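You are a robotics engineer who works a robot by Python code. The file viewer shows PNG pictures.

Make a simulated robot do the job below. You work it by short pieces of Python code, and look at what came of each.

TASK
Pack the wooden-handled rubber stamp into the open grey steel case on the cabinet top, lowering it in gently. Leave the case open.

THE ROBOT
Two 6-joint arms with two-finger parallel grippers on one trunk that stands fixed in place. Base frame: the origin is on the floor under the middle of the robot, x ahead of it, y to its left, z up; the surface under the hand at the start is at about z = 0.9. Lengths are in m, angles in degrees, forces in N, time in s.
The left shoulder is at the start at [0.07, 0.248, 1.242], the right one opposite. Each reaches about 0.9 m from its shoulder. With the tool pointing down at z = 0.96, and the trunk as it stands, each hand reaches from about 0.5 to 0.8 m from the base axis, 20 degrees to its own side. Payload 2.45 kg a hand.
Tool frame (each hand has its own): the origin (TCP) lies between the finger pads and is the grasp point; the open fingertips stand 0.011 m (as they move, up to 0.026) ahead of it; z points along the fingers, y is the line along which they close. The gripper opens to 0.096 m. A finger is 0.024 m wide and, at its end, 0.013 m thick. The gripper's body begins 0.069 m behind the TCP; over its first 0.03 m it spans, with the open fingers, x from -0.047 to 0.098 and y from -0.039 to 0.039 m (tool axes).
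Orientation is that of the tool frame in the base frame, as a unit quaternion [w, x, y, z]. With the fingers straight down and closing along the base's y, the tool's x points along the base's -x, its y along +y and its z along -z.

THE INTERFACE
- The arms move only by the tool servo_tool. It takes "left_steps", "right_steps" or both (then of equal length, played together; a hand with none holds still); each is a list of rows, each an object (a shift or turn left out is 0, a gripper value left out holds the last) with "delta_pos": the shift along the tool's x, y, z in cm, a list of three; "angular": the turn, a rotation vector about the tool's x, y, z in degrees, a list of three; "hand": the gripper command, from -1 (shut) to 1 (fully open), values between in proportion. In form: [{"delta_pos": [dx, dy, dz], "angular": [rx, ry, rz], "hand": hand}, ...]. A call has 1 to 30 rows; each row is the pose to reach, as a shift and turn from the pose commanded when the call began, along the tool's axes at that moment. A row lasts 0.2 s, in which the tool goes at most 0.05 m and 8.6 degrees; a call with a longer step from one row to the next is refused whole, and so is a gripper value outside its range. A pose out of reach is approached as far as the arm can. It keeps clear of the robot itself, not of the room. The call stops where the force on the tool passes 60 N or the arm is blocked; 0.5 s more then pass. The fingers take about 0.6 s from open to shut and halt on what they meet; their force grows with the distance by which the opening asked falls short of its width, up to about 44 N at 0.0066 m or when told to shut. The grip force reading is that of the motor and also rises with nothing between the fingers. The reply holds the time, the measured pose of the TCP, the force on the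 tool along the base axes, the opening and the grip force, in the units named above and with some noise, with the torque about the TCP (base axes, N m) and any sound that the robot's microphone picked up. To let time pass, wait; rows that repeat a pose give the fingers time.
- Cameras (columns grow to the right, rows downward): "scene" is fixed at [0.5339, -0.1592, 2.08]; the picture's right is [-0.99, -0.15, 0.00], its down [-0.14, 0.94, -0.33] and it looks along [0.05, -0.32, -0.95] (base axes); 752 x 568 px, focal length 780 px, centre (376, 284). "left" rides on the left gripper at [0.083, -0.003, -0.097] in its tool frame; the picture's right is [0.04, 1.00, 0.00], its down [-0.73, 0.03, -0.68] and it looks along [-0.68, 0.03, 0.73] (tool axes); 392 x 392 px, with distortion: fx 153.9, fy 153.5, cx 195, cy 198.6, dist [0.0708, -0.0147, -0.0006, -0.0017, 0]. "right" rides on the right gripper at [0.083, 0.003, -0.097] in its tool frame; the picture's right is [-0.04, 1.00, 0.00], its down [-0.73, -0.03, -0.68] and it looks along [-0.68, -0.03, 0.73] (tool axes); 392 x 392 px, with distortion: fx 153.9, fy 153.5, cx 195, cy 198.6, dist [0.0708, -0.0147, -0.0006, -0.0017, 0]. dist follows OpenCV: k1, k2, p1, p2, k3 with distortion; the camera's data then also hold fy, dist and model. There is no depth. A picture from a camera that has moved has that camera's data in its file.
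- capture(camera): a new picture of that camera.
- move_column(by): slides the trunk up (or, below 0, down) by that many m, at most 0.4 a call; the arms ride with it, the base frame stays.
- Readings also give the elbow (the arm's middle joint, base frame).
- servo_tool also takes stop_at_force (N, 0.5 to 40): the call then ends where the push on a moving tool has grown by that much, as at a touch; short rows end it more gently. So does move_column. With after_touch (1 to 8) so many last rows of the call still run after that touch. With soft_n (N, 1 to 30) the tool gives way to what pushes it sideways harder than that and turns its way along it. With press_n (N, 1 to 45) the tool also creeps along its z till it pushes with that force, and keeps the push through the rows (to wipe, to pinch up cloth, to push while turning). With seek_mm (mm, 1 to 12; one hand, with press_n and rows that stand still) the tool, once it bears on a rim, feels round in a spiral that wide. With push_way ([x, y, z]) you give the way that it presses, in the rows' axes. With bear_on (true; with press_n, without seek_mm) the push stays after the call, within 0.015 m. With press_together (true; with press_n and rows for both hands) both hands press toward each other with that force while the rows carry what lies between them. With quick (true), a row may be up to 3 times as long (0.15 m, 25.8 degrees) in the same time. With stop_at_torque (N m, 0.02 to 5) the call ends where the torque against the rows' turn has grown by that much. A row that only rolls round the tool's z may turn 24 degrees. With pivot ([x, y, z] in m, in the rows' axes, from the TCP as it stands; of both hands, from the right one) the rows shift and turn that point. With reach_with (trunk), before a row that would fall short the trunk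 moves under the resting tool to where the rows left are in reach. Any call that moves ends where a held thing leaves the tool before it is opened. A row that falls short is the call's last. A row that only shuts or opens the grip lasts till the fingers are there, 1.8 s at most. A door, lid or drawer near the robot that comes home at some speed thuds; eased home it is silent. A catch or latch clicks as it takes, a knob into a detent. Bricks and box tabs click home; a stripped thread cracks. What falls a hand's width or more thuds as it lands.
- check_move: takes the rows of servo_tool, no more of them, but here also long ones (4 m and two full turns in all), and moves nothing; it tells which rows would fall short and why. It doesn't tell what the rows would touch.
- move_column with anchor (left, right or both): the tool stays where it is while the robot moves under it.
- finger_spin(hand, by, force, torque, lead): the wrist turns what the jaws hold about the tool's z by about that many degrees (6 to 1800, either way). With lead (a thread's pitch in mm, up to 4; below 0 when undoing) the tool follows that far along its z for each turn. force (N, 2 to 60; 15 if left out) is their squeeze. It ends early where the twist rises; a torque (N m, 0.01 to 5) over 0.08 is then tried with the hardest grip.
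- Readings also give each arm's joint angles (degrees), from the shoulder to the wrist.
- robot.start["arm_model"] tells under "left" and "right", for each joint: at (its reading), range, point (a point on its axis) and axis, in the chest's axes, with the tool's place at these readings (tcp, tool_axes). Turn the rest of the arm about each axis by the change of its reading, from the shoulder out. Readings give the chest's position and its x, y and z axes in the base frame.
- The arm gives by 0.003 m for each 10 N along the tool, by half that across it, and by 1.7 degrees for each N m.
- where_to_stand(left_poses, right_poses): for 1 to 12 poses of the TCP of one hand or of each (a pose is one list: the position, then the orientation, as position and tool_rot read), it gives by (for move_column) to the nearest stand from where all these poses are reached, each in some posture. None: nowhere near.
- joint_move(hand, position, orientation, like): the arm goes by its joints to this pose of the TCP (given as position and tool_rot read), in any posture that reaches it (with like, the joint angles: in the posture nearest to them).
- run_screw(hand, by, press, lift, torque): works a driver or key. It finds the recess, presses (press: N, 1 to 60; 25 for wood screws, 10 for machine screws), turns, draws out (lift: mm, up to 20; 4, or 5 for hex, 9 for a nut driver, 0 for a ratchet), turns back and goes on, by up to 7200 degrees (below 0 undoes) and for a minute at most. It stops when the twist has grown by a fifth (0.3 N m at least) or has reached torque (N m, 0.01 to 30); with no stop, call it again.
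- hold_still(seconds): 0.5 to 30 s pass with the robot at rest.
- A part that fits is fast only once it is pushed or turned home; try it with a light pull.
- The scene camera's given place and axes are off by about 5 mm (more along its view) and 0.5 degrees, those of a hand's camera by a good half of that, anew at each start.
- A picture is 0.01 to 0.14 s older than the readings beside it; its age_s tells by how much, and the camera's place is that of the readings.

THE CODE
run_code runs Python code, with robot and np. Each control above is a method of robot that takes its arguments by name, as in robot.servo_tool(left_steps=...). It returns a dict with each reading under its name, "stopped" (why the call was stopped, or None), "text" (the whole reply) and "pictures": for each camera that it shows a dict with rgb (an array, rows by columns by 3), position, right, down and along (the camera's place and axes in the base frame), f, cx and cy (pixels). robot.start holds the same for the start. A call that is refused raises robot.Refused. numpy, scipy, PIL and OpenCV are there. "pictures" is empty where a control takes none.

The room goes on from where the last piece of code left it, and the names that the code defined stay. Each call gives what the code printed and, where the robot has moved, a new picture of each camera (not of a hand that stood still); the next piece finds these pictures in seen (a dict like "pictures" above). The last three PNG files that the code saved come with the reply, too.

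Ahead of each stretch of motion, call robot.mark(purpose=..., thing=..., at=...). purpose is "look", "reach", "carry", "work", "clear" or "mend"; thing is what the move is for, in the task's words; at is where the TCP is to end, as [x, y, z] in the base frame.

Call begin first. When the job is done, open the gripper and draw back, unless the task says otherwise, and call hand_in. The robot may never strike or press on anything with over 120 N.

Request:
begin()

```text
The code runs in /workdir/runs/start0.
clock: 0.0
left_position: [0.5641, 0.2467, 1.1725]
left_tool_rot: [-0.001, 0.0, 1.0, 0.001]
left_contact_force: [0.4, -0.7, 0.7]
left_moment: [0.01, -0.03, -0.02]
left_width: 0.096
left_grasp_force: 0.2
left_joint angles: [148.4, 0.1, 0.0, 95.8, -0.1, -52.5, 0.0]
left_elbow: [0.2931, 0.2477, 1.5449]
right_position: [0.4374, -0.4761, 1.1736]
right_tool_rot: [-0.001, 0.001, 1.0, 0.001]
right_contact_force: [0.0, -0.1, -0.4]
right_moment: [0.0, -0.02, -0.02]
right_width: 0.096
right_grasp_force: 0.1
right_joint angles: [170.2, 48.5, 0.0, 109.3, -52.9, -67.9, 15.5]
right_elbow: [0.143, -0.533, 1.4821]
trunk travel left (down, up): [-0.726, 0.114]
chest position: [0.0033, -0.002, 1.2424]
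chest axes: [[1.0, -0.0002, -0.0032], [0.0002, 1.0, 0.0013], [0.0032, -0.0013, 1.0]]
at 0 s; pictures: scene, right, left
```

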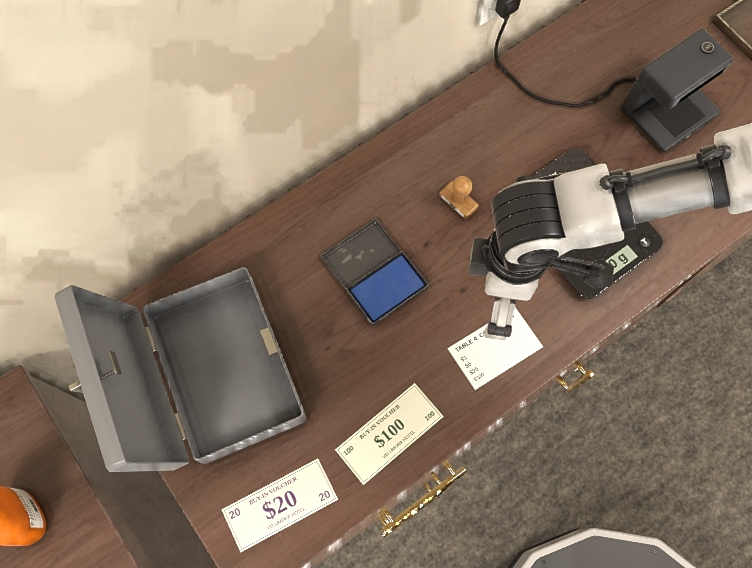

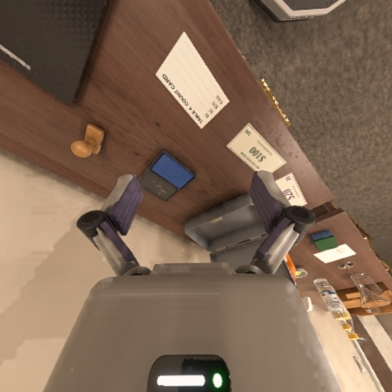

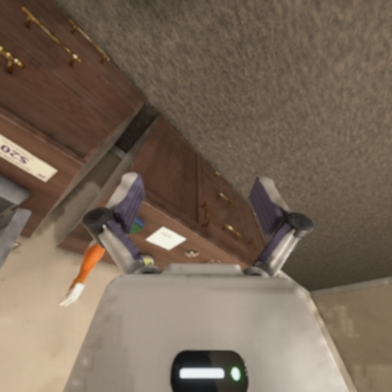

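```python
from PIL import Image
import cv2
S=robot.start
print(S.keys())
for k,v in S['pictures'].items():
    print(k,{a:b for a,b in v.items() if a!='rgb'})
print(S['arm_model'])
def crop(rgb,box,s,name):
    im=Image.fromarray(rgb).crop(box)
    im=im.resize((im.width*s,im.height*s),Image.BICUBIC); im.save(name)
P=S['pictures']
crop(P['scene']['rgb'],(420,160,500,240),10,'a.png')
crop(P['scene']['rgb'],(40,250,340,490),4,'b.png')
crop(P['right']['rgb'],(40,100,140,200),8,'c.png')
```

```text
dict_keys(['stopped', 'text', 'clock', 'left_position', 'left_tool_rot', 'left_contact_force', 'left_moment', 'left_width', 'left_grasp_force', 'left_joint angles', 'left_elbow', 'right_position', 'right_tool_rot', 'right_contact_force', 'right_moment', 'right_width', 'right_grasp_force', 'right_joint angles', 'right_elbow', 'trunk travel left (down, up)', 'chest position', 'chest axes', 'pictures', 'arm_model'])
scene {'position': array([ 0.5339, -0.1592,  2.08  ]), 'right': array([-0.9887, -0.1496,  0.    ]), 'down': array([-0.1415,  0.935 , -0.3251]), 'along': array([ 0.0486, -0.3215, -0.9457]), 'f': 780.3, 'cx': 376.0, 'cy': 284.0, 'age_s': 0.029}
right {'position': array([ 0.3541, -0.4721,  1.2709]), 'right': array([4.140e-02, 9.992e-01, 2.000e-04]), 'down': array([ 0.7359, -0.0305,  0.6764]), 'along': array([ 0.6759, -0.0279, -0.7365]), 'f': 153.9, 'cx': 195.0, 'cy': 198.6, 'fy': 153.5, 'dist': array([ 0.0708, -0.0147, -0.0006, -0.0017,  0.    ]), 'model': 'radial', 'age_s': 0.051}
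left {'position': array([0.4804, 0.2422, 1.2707]), 'right': array([-0.0388,  0.9992,  0.0033]), 'down': array([0.7339, 0.0262, 0.6787]), 'along': array([ 0.678 ,  0.0288, -0.7344]), 'f': 153.9, 'cx': 195.0, 'cy': 198.6, 'fy': 153.5, 'dist': array([ 0.0708, -0.0147, -0.0006, -0.0017,  0.    ]), 'model': 'radial', 'age_s': 0.034}
{'left': {'at': [148.42, 0.07, 0.0, 95.81, -0.05, -52.48, -0.01], 'range': [[-66.0, 170.0], [-23.0, 147.0], [0.0, 0.0], [2.0, 144.0], [-164.0, 164.0], [-115.0, 115.0], [-172.0, 172.0]], 'point': [[0.066, 0.1775, 0.0002], [0.066, 0.2498, 0.0001], [0.1247, 0.2501, 0.0964], [0.2882, 0.2507, 0.3048], [0.3863, 0.2507, 0.2692], [0.5548, 0.2505, 0.1413], [0.5551, 0.2504, 0.0863]], 'axis': [[0.0, -1.0, 0.0013], [-0.8536, 0.0007, 0.5209], [0.0, 0.0, 0.0], [-0.0006, 1.0, -0.0023], [-0.7965, 0.0009, 0.6047], [0.0001, -1.0, 0.0016], [-0.0055, 0.0016, 1.0]], 'slides': [False, False, False, False, False, False, False], 'tcp': [0.556, 0.2501, -0.0653], 'tool_axes': [[-1.0, 0.0, -0.0055], [0.0, 1.0, -0.0016], [0.0055, -0.0016, -1.0]]}, 'right': {'at': [170.25, 48.53, 0.0, 109.34, -52.86, -67.94, 15.54], 'range': [[-66.0, 170.0], [-23.0, 147.0], [0.0, 0.0], [2.0, 144.0], [-164.0, 164.0], [-115.0, 115.0], [-172.0, 172.0]], 'point': [[0.066, -0.1743, 0.0007], [0.066, -0.2466, 0.0008], [0.0784, -0.331, 0.0745], [0.1379, -0.5279, 0.2414], [0.2403, -0.5251, 0.2216], [0.4295, -0.4727, 0.1426], [0.4296, -0.4728, 0.0876]], 'axis': [[0.0, -1.0, 0.0013], [0.9861, -0.0002, -0.1662], [0.0, 0.0, 0.0], [0.1245, 0.6632, 0.738], [0.894, 0.2477, -0.3734], [0.2679, -0.9634, 0.0024], [0.0028, -0.0017, -1.0]], 'slides': [False, False, False, False, False, False, False], 'tcp': [0.43, -0.473, -0.064], 'tool_axes': [[-1.0, -0.0001, -0.0028], [-0.0001, 1.0, -0.0017], [0.0028, -0.0017, -1.0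]]}}
at 0 s; pictures: a.png, b.png, c.png
```

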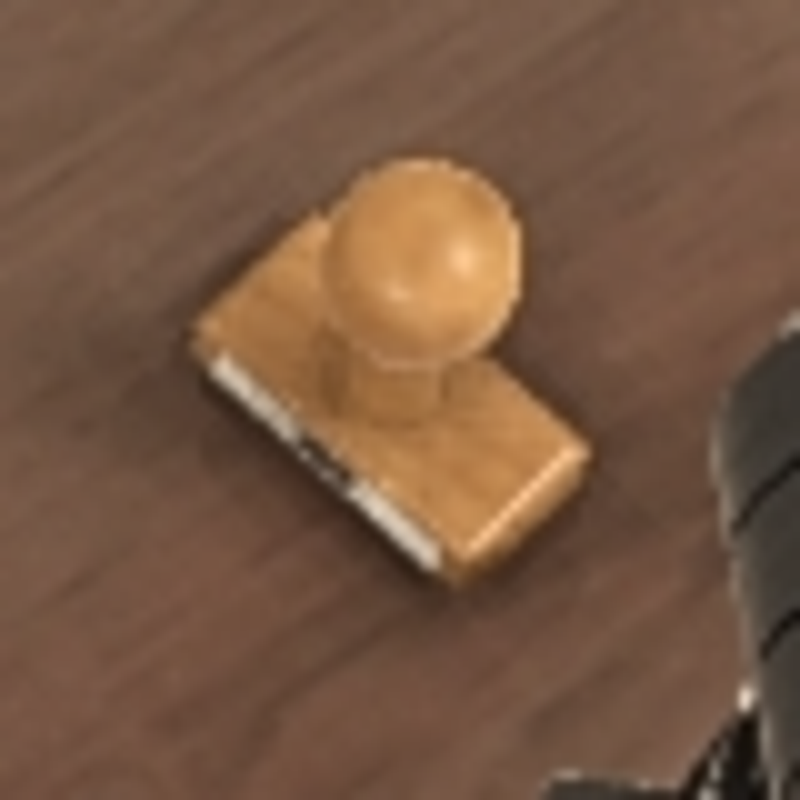

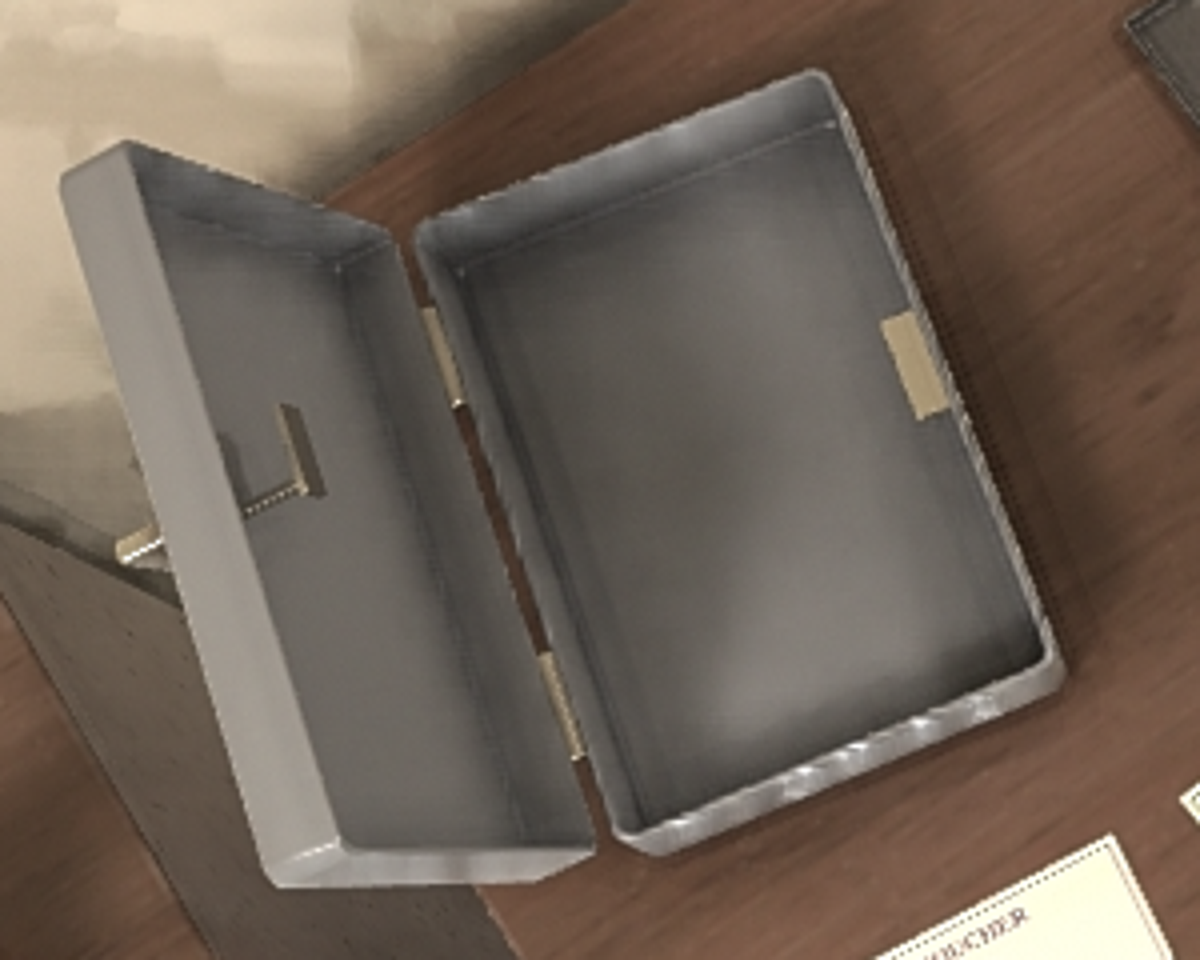

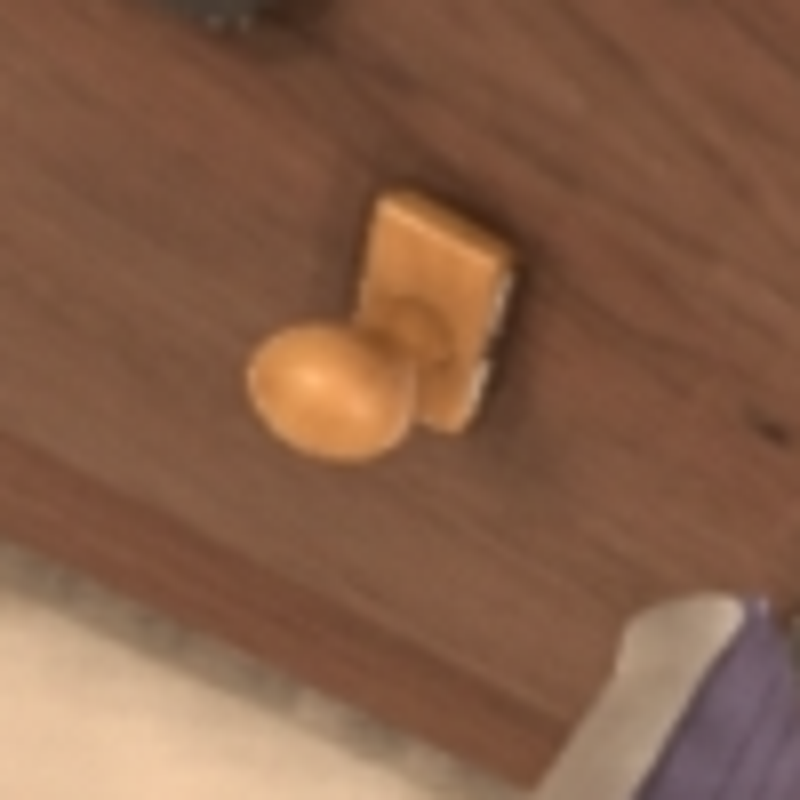

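```python
from scipy.spatial.transform import Rotation as Rot
def ray(c,u,v):
    if 'dist' in c:
        K=np.array([[c['f'],0,c['cx']],[0,c['fy'],c['cy']],[0,0,1]])
        x,y=cv2.undistortPointsIter(np.array([[[u,v]]],float),K,np.array(c['dist']),None,None,(3,100,1e-9))[0,0]
    else:
        x,y=(u-c['cx'])/c['f'],(v-c['cy'])/c['f']
    d=x*np.array(c['right'])+y*np.array(c['down'])+np.array(c['along'])
    return np.array(c['position']),d/np.linalg.norm(d)
def proj(c,p):
    d=np.array(p)-c['position']; q=np.array([d@c['right'],d@c['down'],d@c['along']])
    if 'dist' in c:
        K=np.array([[c['f'],0,c['cx']],[0,c['fy'],c['cy']],[0,0,1]])
        return cv2.projectPoints(q[None],np.zeros(3),np.zeros(3),K,np.array(c['dist']))[0][0,0]
    return np.array([c['cx']+c['f']*q[0]/q[2],c['cy']+c['f']*q[1]/q[2]])
def onz(c,u,v,z):
    o,d=ray(c,u,v); return o+d*(z-o[2])/d[2]
def tri(*rs):
    A=np.zeros((3,3));b=np.zeros(3)
    for o,d in rs:
        M=np.eye(3)-np.outer(d,d);A+=M;b+=M@o
    p=np.linalg.solve(A,b)
    return p,[round(float(np.linalg.norm(np.cross(p-o,d))),4) for o,d in rs]
np.set_printoptions(precision=4,suppress=True)
sc,rc=P['scene'],P['right']
print('ball',tri(ray(sc,420+42.3-.5,160+26.1-.5),ray(rc,40+331/8-.5,100+392/8-.5)))
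print('corner',tri(ray(sc,420+58.8-.5,160+45.0-.5),ray(rc,40+382/8-.5,100+202/8-.5)))
print('corner',tri(ray(sc,420+46-.5,160+55.5-.5),ray(rc,40+502/8-.5,100+265/8-.5)))
crop(rc['rgb'],(130,20,330,280),4,'a.png')
crop(sc['rgb'],(300,200,560,500),4,'b.png')
crop(rc['rgb'],(170,170,320,290),7,'c.png')
```

```text
ball (array([ 0.4851, -0.7125,  0.9682]), [0.0068, 0.0068])
corner (array([ 0.4529, -0.7021,  0.9297]), [0.007, 0.007])
corner (array([ 0.4703, -0.6816,  0.9269]), [0.0071, 0.0071])
at 0 s; pictures: a.png, b.png, c.png
```

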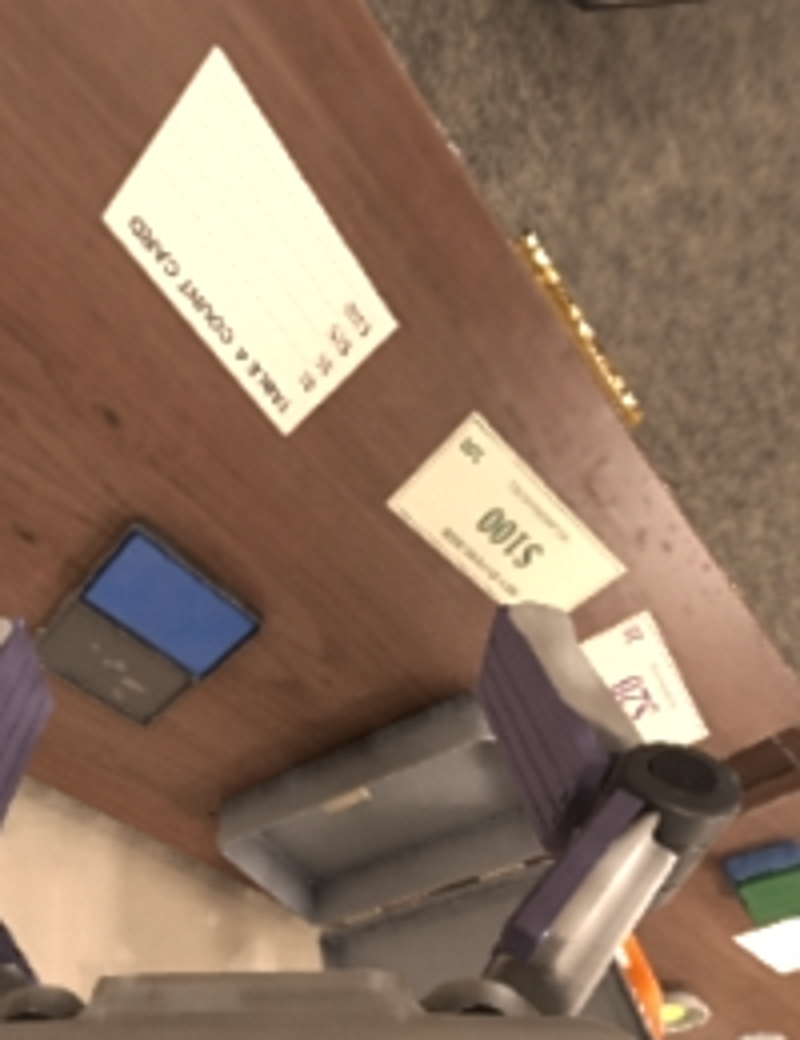

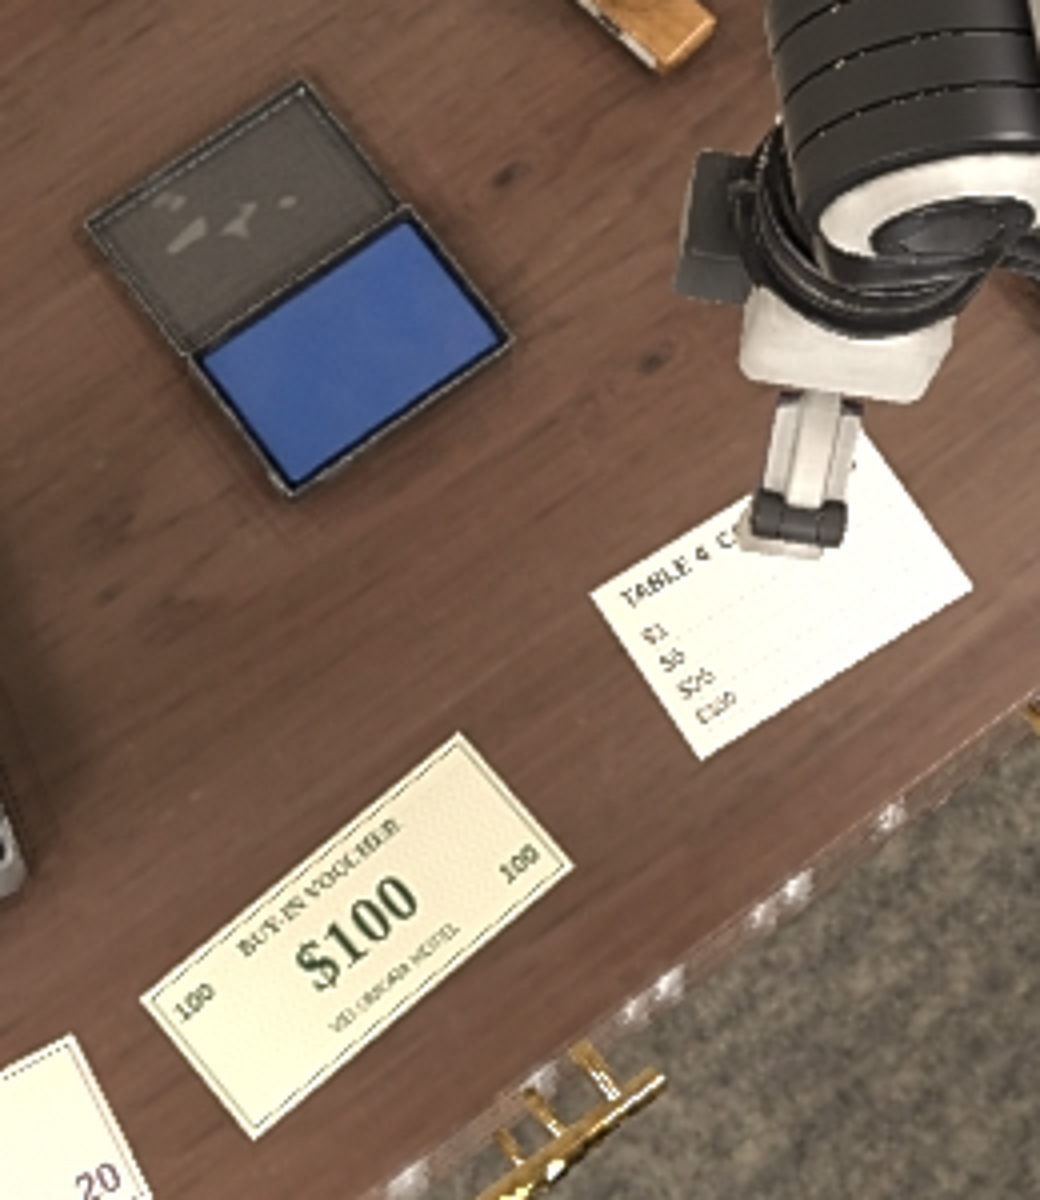

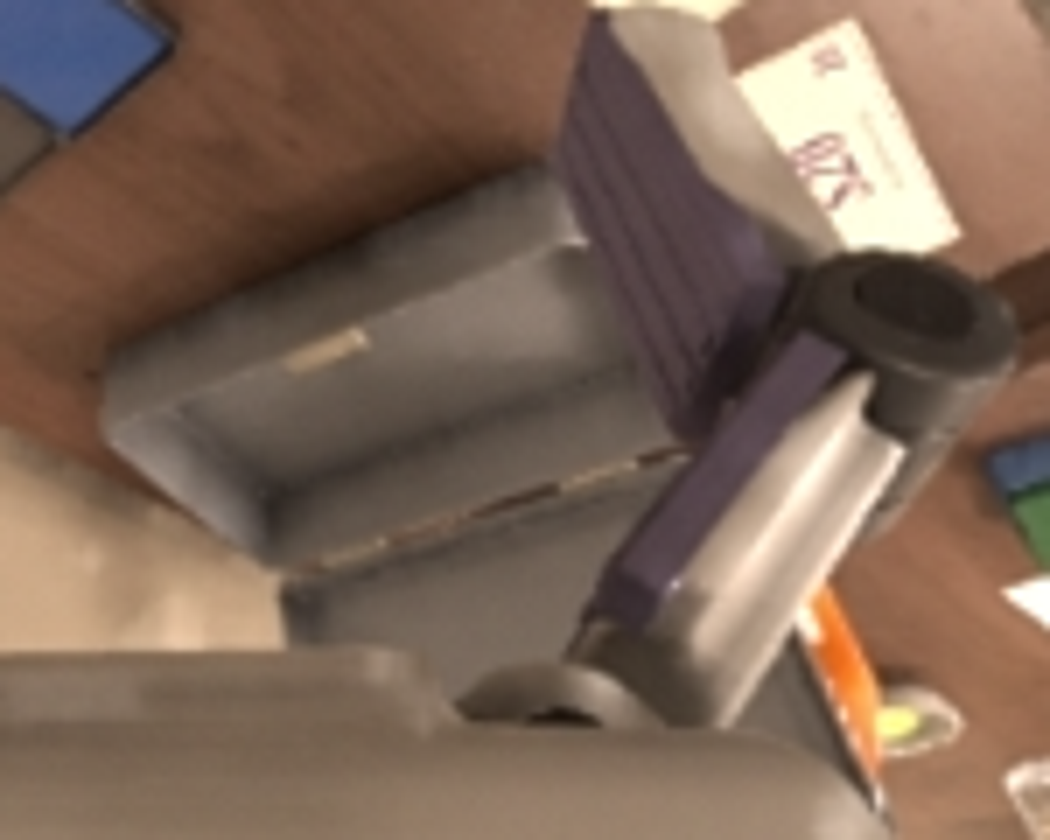

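```python
from scipy.optimize import least_squares
def cs(o,s,p): return (o[0]+p[0]/s-.5,o[1]+p[1]/s-.5)
flat=[((590,594),(287,435)),((702,760),(399,324)),((973,587),(217,45)),((460,732),(387,502)),((575,866),(476,411)),((254,1140),(627,570)),((655,360),(110,416))]
flat=[(cs((300,200),4,a),cs((130,20),4,b)) for a,b in flat]
free=[(cs((300,200),4,a),cs((130,20),4,b)) for a,b in [((512,342),(137,522)),((291,496),(262,622)),((82,224),(143,724))]]
free+=[(cs((420,160),10,a),cs((40,100),8,b)) for a,b in [((423,261),(331,392)),((588,450),(382,202)),((460,555),(502,265))]]
free+=[(cs((40,250),4,a),cs((170,170),7,b)) for a,b in [((882,320),(292,374)),((918,420),(368,345))]]
for a,b in flat+free: print(tri(ray(sc,*a),ray(rc,*b)))
def adj(c,x):
    c=dict(c);R=Rot.from_rotvec(x[3:6]).as_matrix()
    c['position']=np.array(c['position'])+x[:3]
    for k in('right','down','along'): c[k]=R@np.array(c[k])
    return c
def res(x):
    s=adj(sc,x[:6]);r=adj(rc,x[6:12]);z=x[12];out=[]
    out+=list(x[:3]/[.005,.005,.008])+list(x[3:6]/np.radians(.5))+list(x[6:9]/.003)+list(x[9:12]/np.radians(.3))
    for a,b in flat:
        p=onz(s,*a,z); out+=list((proj(r,p)-b)/.5)
    for a,b in free:
        p,_=tri(ray(s,*a),ray(r,*b)); out+=list((proj(r,p)-b)/.7)+list((proj(s,p)-a)/.7)
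    return np.array(out)
x0=np.zeros(13);x0[12]=.9
f=least_squares(res,x0,x_scale=.005);print(f.x,f.cost)
sc2=adj(sc,f.x[:6]);rc2=adj(rc,f.x[6:12]);zt=f.x[12]
for a,b in flat+free: print(tri(ray(sc2,*a),ray(rc2,*b)))
```

```text
(array([ 0.4699, -0.4648,  0.9247]), [0.0018, 0.0018])
(array([ 0.4221, -0.4095,  0.9239]), [0.0004, 0.0004])
(array([ 0.3328, -0.4856,  0.9461]), [0.0022, 0.0022])
(array([ 0.5117, -0.4064,  0.9179]), [0.0015, 0.0015])
(array([ 0.4638, -0.3638,  0.9187]), [0.0002, 0.0002])
(array([ 0.5663, -0.2484,  0.9126]), [0.0003, 0.0003])
(array([ 0.4565, -0.5579,  0.929 ]), [0.0038, 0.0038])
(array([ 0.5124, -0.5552,  0.9312]), [0.0047, 0.0047])
(array([ 0.5882, -0.4846,  0.9242]), [0.0032, 0.0032])
(array([ 0.6893, -0.5856,  0.9124]), [0.0046, 0.0046])
(array([ 0.4851, -0.7125,  0.9682]), [0.0068, 0.0068])
(array([ 0.4529, -0.7021,  0.9297]), [0.007, 0.007])
(array([ 0.4703, -0.6816,  0.9269]), [0.0071, 0.0071])
(array([ 0.75  , -0.4396,  0.9601]), [0.0038, 0.0038])
(array([ 0.7296, -0.4054,  0.9604]), [0.0025, 0.0025])
[ 0.0006  0.0011 -0.0014  0.0064 -0.0052  0.003  -0.0002 -0.0004  0.0002
 -0.0024  0.0019 -0.0011  0.8966] 2.2154576761759626
(array([ 0.4772, -0.4642,  0.8966]), [0.0002, 0.0002])
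(array([ 0.4269, -0.4062,  0.8964]), [0.0001, 0.0001])
(array([ 0.3306, -0.49  ,  0.8956]), [0.0002, 0.0002])
(array([ 0.5196, -0.4028,  0.8958]), [0.0003, 0.0003])
(array([ 0.4699, -0.3587,  0.8967]), [0.0, 0.0])
(array([ 0.5738, -0.2408,  0.8976]), [0.0001, 0.0001])
(array([ 0.4636, -0.5633,  0.8967]), [0.0, 0.0])
(array([ 0.5209, -0.558 ,  0.9073]), [0.0005, 0.0005])
(array([ 0.5979, -0.4836,  0.9053]), [0.0001, 0.0001])
(array([ 0.6995, -0.5862,  0.8979]), [0.0006, 0.0006])
(array([ 0.4898, -0.7133,  0.9593]), [0.0001, 0.0001])
(array([ 0.4577, -0.7049,  0.9163]), [0.0, 0.0])
(array([ 0.4759, -0.6857,  0.9101]), [0.0004, 0.0004])
(array([ 0.7605, -0.4368,  0.9485]), [0.0001, 0.0001])
(array([ 0.74  , -0.4018,  0.9486]), [0.0007, 0.0007])
at 0 s; pictures: none, as the robot has not moved
```

```python
B=lambda p: cs((40,250),4,p)
for n,p in dict(far_front=(822,66),far_hinge=(412,228),near_hinge=(618,842),near_front=(1058,662)).items():
    print(n,onz(sc2,*B(p),0.952))
for n,p in dict(far_front=(836,122),far_hinge=(462,270)).items():
    print('floor',n,onz(sc2,*B(p),0.899))
for z in (1.06,1.08,1.10,1.12):
    print(z,[onz(sc2,*B(p),z) for p in [(128,140),(345,843),(62,180),(275,885)]])
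print('lid hinge',onz(sc2,*B((392,235)),.955),onz(sc2,*B((596,848)),.955))
A=lambda p: cs((420,160),10,p)
cor=[onz(sc2,*A(p),.914) for p in [(588,450),(460,555),(192,335),(320,212)]]
print(cor,np.mean(cor,0)); 
print(np.linalg.norm(cor[0]-cor[1]),np.linalg.norm(cor[1]-cor[2]), np.degrees(np.arctan2(*(cor[2]-cor[1])[1::-1])))
print('wall',[onz(sc2,u,v,.897) for u,v in [(120,300),(300,185),(450,90),(580,3)]])
print('scale',[onz(sc2,u,v,.92) for u,v in [(582,148),(662,238),(580,300),(520,180)]])
print('lamp',[onz(sc2,u,v,1.0) for u,v in [(640,70),(668,105),(732,60)]])
def Rq(q): return Rot.from_quat([q[1],q[2],q[3],q[0]])
def qR(R): q=R.as_quat(); return [float(q[3]),float(q[0]),float(q[1]),float(q[2])]
R0=Rot.from_matrix(np.diag([-1,1,-1.]))
def Ry(yaw): return Rot.from_euler('z',yaw,degrees=True)*R0
for yaw in (-90,-60,-45,-30,0,20,30):
    print(yaw,robot.where_to_stand(right_poses=[[.49,-.713,.96]+qR(Ry(yaw)),[.49,-.713,1.08]+qR(Ry(yaw))])['text'], '|',robot.where_to_stand(right_poses=[[.80,-.385,.96]+qR(Ry(yaw)),[.80,-.385,1.08]+qR(Ry(yaw))])['text'])
```

```text
far_front [ 0.8029 -0.5316  0.952 ]
far_hinge [ 0.9428 -0.4444  0.952 ]
near_hinge [ 0.8142 -0.2339  0.952 ]
near_front [ 0.6716 -0.3203  0.952 ]
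floor far_front [ 0.805  -0.5267  0.899 ]
floor far_hinge [ 0.9383 -0.444   0.899 ]
1.06 [array([ 1.0087, -0.4331,  1.06  ]), array([ 0.874, -0.213,  1.06 ]), array([ 1.0271, -0.4156,  1.06  ]), array([ 0.8928, -0.1968,  1.06  ])]
1.08 [array([ 0.9994, -0.4277,  1.08  ]), array([ 0.8673, -0.2119,  1.08  ]), array([ 1.0175, -0.4106,  1.08  ]), array([ 0.8858, -0.1961,  1.08  ])]
1.1 [array([ 0.99  , -0.4223,  1.1   ]), array([ 0.8607, -0.2109,  1.1   ]), array([ 1.0078, -0.4055,  1.1   ]), array([ 0.8787, -0.1953,  1.1   ])]
1.12 [array([ 0.9807, -0.4169,  1.12  ]), array([ 0.854 , -0.2098,  1.12  ]), array([ 0.9981, -0.4005,  1.12  ]), array([ 0.8717, -0.1945,  1.12  ])]
lid hinge [ 0.9485 -0.4399  0.955 ] [ 0.8207 -0.2305  0.955 ]
[array([ 0.4575, -0.706 ,  0.914 ]), array([ 0.476 , -0.6844,  0.914 ]), array([ 0.5239, -0.7168,  0.914 ]), array([ 0.5059, -0.742 ,  0.914 ])] [ 0.4908 -0.7123  0.914 ]
0.028426031247990906 0.057876797601652374 -34.04607297188623
wall [array([ 1.0009, -0.4635,  0.897 ]), array([ 0.7546, -0.7048,  0.897 ]), array([ 0.5294, -0.9236,  0.897 ]), array([ 0.3184, -1.1394,  0.897 ])]
scale [array([ 0.2991, -0.8311,  0.92  ]), array([ 0.162 , -0.6889,  0.92  ]), array([ 0.2838, -0.5655,  0.92  ]), array([ 0.3953, -0.757 ,  0.92  ])]
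lamp [array([ 0.2332, -0.9389,  1.    ]), array([ 0.1867, -0.8809,  1.    ]), array([ 0.0879, -0.9796,  1.    ])]
-90 by: 0.0 | by: None
-60 by: 0.0 | by: None
-45 by: 0.0 | by: None
-30 by: 0.0 | by: None
0 by: 0.0 | by: None
20 by: 0.0 | by: None
30 by: 0.0 | by: None
at 0 s; pictures: scene
```

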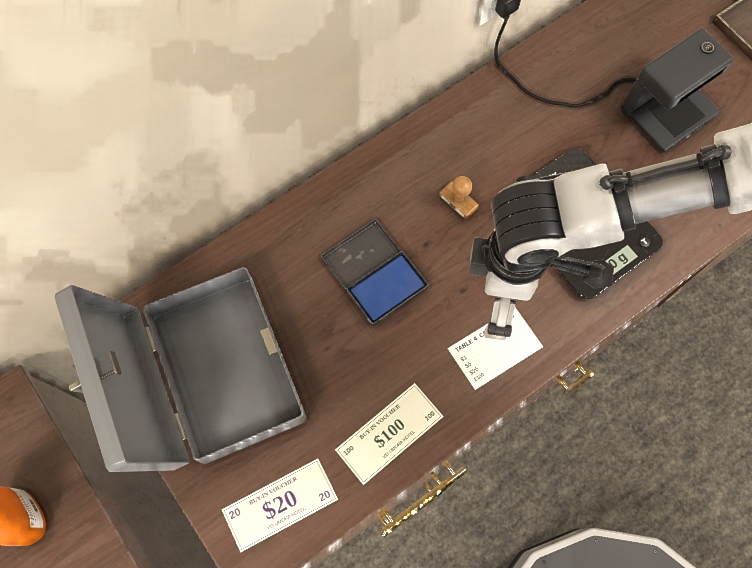

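```python
def RT(yaw,tilt): return Rot.from_euler('z',yaw,degrees=True)*Rot.from_euler('y',-tilt,degrees=True)*R0
print(RT(0,25).as_matrix())
for tilt in (15,20,25,30):
  for yaw in (-30,-10,10):
    print(tilt,yaw,[robot.where_to_stand(right_poses=[[x,y,.96]+qR(RT(yaw,tilt)),[x,y,1.06]+qR(RT(yaw,tilt))])['text'] for x,y in [(.49,-.713),(.78,-.385),(.80,-.385)]])
cmd={'p':np.array(S['right_position']),'R':Rq(S['right_tool_rot'])}
def rows_for(poses,hands=None,base=None):
    p0,Rr=(base or (cmd['p'],cmd['R']));out=[]
    for i,(p,R) in enumerate(poses):
        r={'delta_pos':[float(v) for v in Rr.inv().apply(np.array(p)-p0)*100],'angular':[float(v) for v in (Rr.inv()*R).as_rotvec(degrees=True)]}
        if hands is not None and hands[i] is not None: r['hand']=float(hands[i])
        out.append(r)
    return out
ball=np.array([.490,-.713,.959])
Rg=RT(-34,25);Rp=RT(-10,25)
zg=Rg.apply([0,0,1])
print(robot.check_move(right_steps=rows_for([(ball-zg*.09,Rg),(ball,Rg),(ball+[0,0,.1],Rg),([.79,-.385,1.06],Rp),([.79,-.385,.96],Rp)]))['text'])
```

```text
[[-0.9063  0.      0.4226]
 [ 0.      1.      0.    ]
 [-0.4226  0.     -0.9063]]
15 -30 ['by: 0.0', 'by: None', 'by: None']
15 -10 ['by: 0.0', 'by: None', 'by: None']
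15 10 ['by: 0.0', 'by: None', 'by: None']
20 -30 ['by: 0.0', 'by: None', 'by: None']
20 -10 ['by: 0.0', 'by: None', 'by: None']
20 10 ['by: 0.0', 'by: None', 'by: None']
25 -30 ['by: 0.0', 'by: 0.0', 'by: None']
25 -10 ['by: 0.1', 'by: 0.0', 'by: None']
25 10 ['by: 0.0', 'by: 0.0', 'by: None']
30 -30 ['by: 0.1', 'by: 0.0', 'by: 0.0']
30 -10 ['by: 0.1', 'by: 0.0', 'by: 0.0']
30 10 ['by: 0.1', 'by: 0.0', 'by: 0.0']
right hand would fall short: row 1, 2 (row 1: joint 1 at its end (1 is at the shoulder); short by 0.243 m and 40.0 degrees; another posture of the arm reaches the last pose; with reach_with the robot looks for a place from which the rows are in reach)
at 0 s; pictures: scene
```

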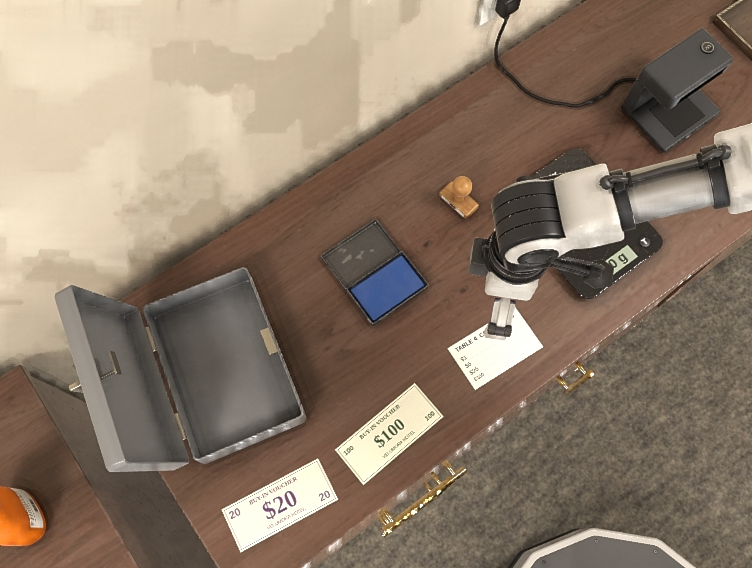

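```python
M=S['arm_model']['right'];chP=np.array(S['chest position']);chA=np.array(S['chest axes']).T
def fk(q,dz=0,full=False):
    R=np.eye(3);t=np.zeros(3);pts=[]
    for i in range(7):
        a=np.array(M['axis'][i]);p=np.array(M['point'][i])
        pts.append(chP+chA@(R@p+t)+[0,0,dz])
        if np.linalg.norm(a)<.5: continue
        Ri=Rot.from_rotvec(a/np.linalg.norm(a)*np.radians(q[i]-M['at'][i])).as_matrix()
        t=R@(p-Ri@p)+t;R=R@Ri
    P_=chP+chA@(R@np.array(M['tcp'])+t)+[0,0,dz];R_=Rot.from_matrix(chA@R@np.array(M['tool_axes']).T)
    return (P_,R_,pts) if full else (P_,R_)
q0=np.array(M['at'])
print(fk(q0)[0],fk(q0)[1].as_matrix(),fk(q0,full=True)[2][3])
idx=[0,1,3,4,5,6]
def ik(p,R,q,dz=0):
    def r(x):
        qq=np.zeros(7);qq[idx]=x;a,b=fk(qq,dz)
        return np.r_[(a-p)*100,(b*R.inv()).as_rotvec()*20]
    f=least_squares(r,np.array(q)[idx]);qq=np.zeros(7);qq[idx]=f.x
    return qq,f.cost
np.set_printoptions(precision=3,suppress=True,linewidth=150)
for tilt in (25,30):
  for yaw in (-80,-60,-34,-10,10,30):
    R=RT(yaw,tilt);z=R.apply([0,0,1])
    print(tilt,yaw,[ik(p,R,q0)[0].round(0) for p in (ball-z*.09,ball,ball+[0,0,.08])])
for tilt in (25,30):
  for yaw in (-30,-10,10,30):
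    R=RT(yaw,tilt)
    print(tilt,yaw,[ik(np.array(p),R,[140,15,0,60,0,-60,0])[0].round(0) for p in ([.785,-.385,1.05],[.785,-.385,.96])])
```

```text
[ 0.433  -0.475   1.1764] [[-1.      0.0001 -0.0004]
 [ 0.0001  1.     -0.0004]
 [ 0.0004 -0.0004 -1.    ]] [ 0.1419 -0.5302  1.4827]
25 -80 [array([147.,  59.,   0.,  92., -90., -56.,  99.]), array([ 203.,  123.,    0.,   81., -150., -100.,   66.]), array([ 212.,  121.,    0.,   84., -149., -109.,   63.])]
25 -60 [array([ 194.,  106.,    0.,   97., -127.,  -95.,   62.]), array([ 195.,  116.,    0.,   85., -138.,  -88.,   53.]), array([ 203.,  113.,    0.,   87., -135.,  -97.,   52.])]
25 -34 [array([ 178.,   90.,    0.,   92., -105.,  -72.,   39.]), array([ 185.,  107.,    0.,   85., -120.,  -72.,   31.]), array([165.,  79.,   0.,  87., -94., -54.,  38.])]
25 -10 [array([179.,  90.,   0.,  82., -90., -69.,   1.]), array([146.,  77.,   0.,  80., -69., -34.,  -3.]), array([175.,  88.,   0.,  82., -88., -60.,   2.])]
25 10 [array([178.,  90.,   0.,  73., -77., -69., -30.]), array([140.,  73.,   0.,  72., -40., -37., -45.]), array([162.,  79.,   0.,  75., -62., -53., -32.])]
25 30 [array([193.,  99.,   0.,  65., -84., -83., -54.]), array([129.,  68.,   0.,  62., -14., -47., -82.]), array([147.,  71.,   0.,  65., -34., -56., -68.])]
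30 -80 [array([146.,  58.,   0.,  96., -98., -57., 108.]), array([ 201.,  124.,    0.,   84., -155.,  -98.,   68.]), array([ 209.,  121.,    0.,   87., -153., -108.,   65.])]
30 -60 [array([ 165.,   79.,    0.,  102., -114.,  -67.,   83.]), array([ 191.,  115.,    0.,   89., -141.,  -85.,   58.]), array([ 198.,  110.,    0.,   91., -136.,  -93.,   56.])]
30 -34 [array([ 177.,   90.,    0.,   95., -110.,  -70.,   44.]), array([ 149.,   78.,    0.,   88., -104.,  -36.,   51.]), array([ 176.,   90.,    0.,   90., -108.,  -63.,   39.])]
30 -10 [array([177.,  90.,   0.,  81., -89., -66.,   1.]), array([160.,  88.,   0.,  83., -87., -40.,   3.]), array([176.,  90.,   0.,  82., -90., -59.,   2.])]
30 10 [array([176.,  90.,   0.,  70., -71., -67., -35.]), array([179., 101.,   0.,  74., -86., -59., -30.]), array([176.,  90.,   0.,  75., -75., -60., -29.])]
30 30 [array([175.,  90.,   0.,  64., -61., -70., -62.]), array([129.,  70.,   0.,  62.,  -9., -47., -88.]), array([150.,  74.,   0.,  65., -33., -55., -70.])]
25 -30 [array([113.,   9.,   0.,  51., -19., -39.,  34.]), array([103.,   9.,   0.,  48., -20., -33.,  36.])]
25 -10 [array([114.,  12.,   0.,  54.,  -7., -35.,   3.]), array([105.,  12.,   0.,  50.,  -4., -29.,   1.])]
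25 10 [array([113.,  15.,   0.,  51.,   7., -39., -29.]), array([103.,  14.,   0.,  47.,  13., -33., -34.])]
25 30 [array([109.,  17.,   0.,  41.,  16., -50., -55.]), array([ 99.,  16.,   0.,  37.,  22., -46., -59.])]
30 -30 [array([115.,   9.,   0.,  58., -28., -32.,  42.]), array([105.,   8.,   0.,  54., -30., -26.,  46.])]
30 -10 [array([117.,  12.,   0.,  61., -10., -26.,   5.]), array([107.,  12.,   0.,  57.,  -7., -19.,   3.])]
30 10 [array([115.,  16.,   0.,  57.,  12., -31., -35.]), array([105.,  15.,   0.,  54.,  20., -25., -42.])]
30 30 [array([111.,  18.,   0.,  48.,  22., -44., -62.]), array([101.,  18.,   0.,  43.,  29., -40., -68.])]
at 0 s; pictures: none, as the robot has not moved
```

```python
from scipy.spatial.transform import Slerp
def seg(pa,Ra,pb,Rb,n):
    sl=Slerp([0,1],Rot.concatenate([Ra,Rb]))
    return [(np.array(pa)+(np.array(pb)-np.array(pa))*t,sl(t)) for t in np.linspace(0,1,n+1)[1:]]
def follow(poses,q,dz=0):
    out=[]
    for p,R in poses:
        q,c=ik(p,R,q,dz);out.append(np.r_[q,c])
    return np.array(out)
for tilt in (27,):
  for yaw in (-100,-90,-80,-70,-60):
    R=RT(yaw,tilt);z=R.apply([0,0,1]);pre=ball-z*.09
    Rp=RT(-10,tilt)
    ps=seg(cmd['p'],cmd['R'],pre,R,10)+seg(pre,R,ball,R,3)+seg(ball,R,ball+[0,0,.05],R,2)+seg(ball+[0,0,.05],R,[.785,-.385,1.05],Rp,10)
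    Q=follow(ps,q0)
    print(tilt,yaw);print(Q[[1,3,5,7,9,12,14,16,18,20,24]].round(0))
```

```text
27 -100
[[167.  53.   0. 108. -64. -66.  37.   0.]
 [164.  55.   0. 105. -74. -65.  59.   0.]
 [157.  55.   0. 101. -80. -62.  79.   0.]
 [148.  53.   0.  94. -81. -60.  98.   0.]
 [137.  49.   0.  84. -77. -58. 113.   0.]
 [124.  50.   0.  76. -75. -48. 111.   0.]
 [132.  52.   0.  77. -77. -54. 108.   0.]
 [131.  43.   0.  82. -76. -46. 102.   0.]
 [129.  34.   0.  83. -70. -37.  90.   0.]
 [126.  26.   0.  79. -57. -29.  69.   0.]
 [115.  12.   0.  57.  -8. -31.   4.   0.]]
27 -90
[[168.  54.   0. 108. -64. -66.  36.   0.]
 [165.  58.   0. 106. -75. -65.  56.   0.]
 [160.  59.   0. 103. -83. -63.  74.   0.]
 [152.  57.   0.  97. -87. -60.  93.   0.]
 [142.  53.   0.  89. -86. -56. 109.   0.]
 [127.  53.   0.  79. -83. -45. 106.   0.]
 [135.  55.   0.  81. -84. -52. 103.   0.]
 [133.  45.   0.  85. -80. -43.  97.   0.]
 [130.  36.   0.  85. -73. -34.  85.   0.]
 [126.  26.   0.  80. -57. -27.  65.   0.]
 [115.  12.   0.  57.  -8. -31.   4.   0.]]
27 -80
[[169.  55.   0. 108. -65. -67.  34.   0.]
 [168.  60.   0. 107. -77. -66.  52.   0.]
 [164.  63.   0. 105. -86. -65.  69.   0.]
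 [157.  62.   0. 100. -92. -61.  86.   0.]
 [147.  59.   0.  93. -94. -57. 102.   0.]
 [130.  56.   0.  83. -90. -42. 101.   0.]
 [139.  59.   0.  85. -90. -50.  97.   0.]
 [135.  48.   0.  87. -84. -40.  91.   0.]
 [131.  37.   0.  86. -74. -32.  80.   0.]
 [127.  27.   0.  81. -57. -26.  60.   0.]
 [115.  12.   0.  57.  -8. -31.   4.   0.]]
27 -70
[[ 170.   56.    0.  109.  -65.  -67.   32.    0.]
 [ 170.   63.    0.  108.  -78.  -68.   48.    0.]
 [ 168.   67.    0.  106.  -89.  -67.   63.    0.]
 [ 162.   68.    0.  102.  -96.  -64.   77.    0.]
 [ 153.   66.    0.   97. -101.  -58.   93.    0.]
 [ 133.   60.    0.   85.  -95.  -40.   93.    0.]
 [ 143.   63.    0.   87.  -95.  -48.   88.    0.]
 [ 137.   50.    0.   89.  -87.  -38.   85.    0.]
 [ 132.   39.    0.   87.  -75.  -30.   75.    0.]
 [ 127.   28.    0.   81.  -56.  -24.   55.    0.]
 [ 115.   12.    0.   57.   -8.  -31.    4.    0.]]
27 -60
[[ 171.   57.    0.  109.  -66.  -68.   30.    0.]
 [ 172.   65.    0.  108.  -79.  -69.   44.    0.]
 [ 172.   73.    0.  106.  -91.  -71.   56.    0.]
 [ 170.   77.    0.  103. -101.  -70.   67.    0.]
 [ 163.   76.    0.   99. -107.  -63.   80.    0.]
 [ 137.   64.    0.   87.  -99.  -38.   84.    0.]
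 [ 147.   67.    0.   88.  -98.  -47.   78.    0.]
 [ 139.   53.    0.   90.  -89.  -36.   76.    0.]
 [ 133.   40.    0.   87.  -75.  -28.   68.    0.]
 [ 128.   29.    0.   82.  -54.  -23.   49.    0.]
 [ 115.   12.    0.   57.   -8.  -31.    4.    0.]]
at 0 s; pictures: none, as the robot has not moved
```

```python
def ease(n,a=.25):
    t=(np.arange(n)+.5)/n; v=np.minimum(1,np.minimum(t,1-t)/a); v=np.sin(v*np.pi/2); return np.cumsum(v)/v.sum()
def eseg(pa,Ra,pb,Rb,n):
    sl=Slerp([0,1],Rot.concatenate([Ra,Rb]))
    return [(np.array(pa)+(np.array(pb)-np.array(pa))*t,sl(min(t,1))) for t in ease(n)]
def go(poses,hands=None,**kw):
    r=robot.servo_tool(right_steps=rows_for(poses,hands),**kw)
    if r['stopped'] is None: cmd['p'],cmd['R']=np.array(poses[-1][0]),poses[-1][1]
    else: cmd['p'],cmd['R']=np.array(r['right_position']),Rq(r['right_tool_rot'])
    print('\n'.join(l for l in r['text'].split('\n') if not l.startswith('left')))
    return r
TILT=27
Rg=RT(-82,TILT);zg=Rg.apply([0,0,1]);pre=ball-zg*.08
ps=eseg(cmd['p'],cmd['R'],pre,Rg,14)
hs=list(np.linspace(1,.45,14))
chk=robot.check_move(right_steps=rows_for(ps,hs))['text'];print(chk)
if 'short' not in chk or 'no row' in chk.lower():
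    robot.mark(purpose='reach',thing='wooden-handled rubber stamp',at=[float(v) for v in pre])
    r=go(ps,hs);print(pre,qR(Rg))
```

```text
every row is in reach
clock: 4.3
right_position: [0.4846, -0.6749, 1.0319]
right_tool_rot: [0.176, 0.637, 0.735, -0.154]
right_contact_force: [-0.5, -0.6, 0.2]
right_moment: [-0.02, 0.02, 0.0]
right_width: 0.0699
right_grasp_force: 0.0
right_joint angles: [146.2, 58.6, 0.0, 93.3, -93.6, -56.8, 104.5]
right_elbow: [0.2024, -0.5714, 1.3879]
right joints allow a turn about the tool's z of: [60.0, -270.0]
trunk travel left (down, up): [-0.726, 0.114]
chest position: [0.0034, -0.0024, 1.2424]
chest axes: [[1.0, 0.0, -0.0034], [0.0, 1.0, 0.0017], [0.0034, -0.0017, 1.0]]
[ 0.485 -0.677  1.03 ] [0.17618345256064266, 0.6379320657956766, 0.7338568944445808, -0.15315393873364097]
at 4 s; pictures: scene, right
```

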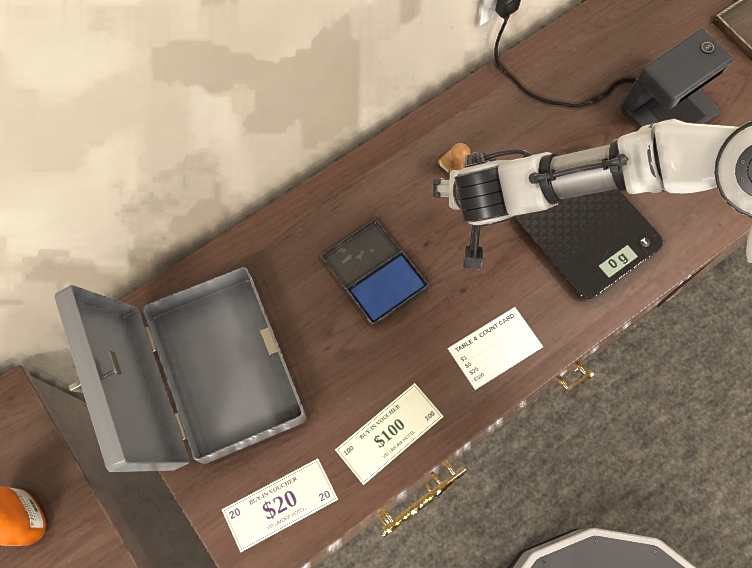

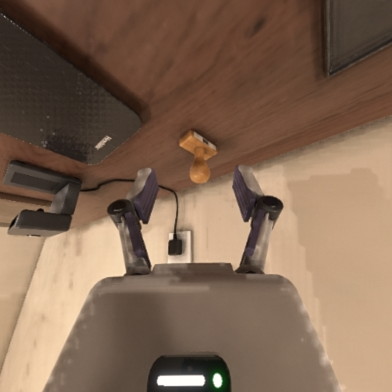

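```python
print(r['stopped']);print(r['text'])
s1=seen['scene'];r1=seen['right']
print({a:b for a,b in r1.items() if a!='rgb'})
print('old ball in pictures',proj(r1,ball),proj(sc2,ball))
crop(s1['rgb'],(410,120,520,230),8,'a.png')
crop(r1['rgb'],(150,110,250,210),9,'b.png')
d=np.abs(s1['rgb'].astype(int)-sc['rgb'].astype(int)).max(2)
Image.fromarray(np.clip(d*3,0,255).astype(np.uint8)).save('c.png')
```

```text
None
clock: 4.3
left_position: [0.564, 0.2472, 1.1726]
left_tool_rot: [-0.001, 0.0, 1.0, 0.001]
left_contact_force: [0.5, 0.3, -0.1]
left_moment: [-0.03, -0.01, -0.01]
left_width: 0.096
left_grasp_force: 0.1
left_joint angles: [148.4, 0.2, 0.0, 95.8, -0.2, -52.5, 0.0]
left_elbow: [0.2931, 0.2477, 1.5449]
right_position: [0.4846, -0.6749, 1.0319]
right_tool_rot: [0.176, 0.637, 0.735, -0.154]
right_contact_force: [-0.5, -0.6, 0.2]
right_moment: [-0.02, 0.02, 0.0]
right_width: 0.0699
right_grasp_force: 0.0
right_joint angles: [146.2, 58.6, 0.0, 93.3, -93.6, -56.8, 104.5]
right_elbow: [0.2024, -0.5714, 1.3879]
right joints allow a turn about the tool's z of: [60.0, -270.0]
trunk travel left (down, up): [-0.726, 0.114]
chest position: [0.0034, -0.0024, 1.2424]
chest axes: [[1.0, 0.0, -0.0034], [0.0, 1.0, 0.0017], [0.0034, -0.0017, 1.0]]
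{'position': array([ 0.471, -0.558,  1.081]), 'right': array([0.995, 0.103, 0.016]), 'down': array([ 0.02 , -0.344,  0.939]), 'along': array([ 0.102, -0.933, -0.344]), 'f': 153.9, 'cx': 195.0, 'cy': 198.6, 'fy': 153.5, 'dist': array([ 0.071, -0.015, -0.001, -0.002,  0.   ]), 'model': 'radial', 'age_s': 0.048}
old ball in pictures [195.807 148.847] [461.713 185.802]
at 4 s; pictures: a.png, b.png, c.png
```

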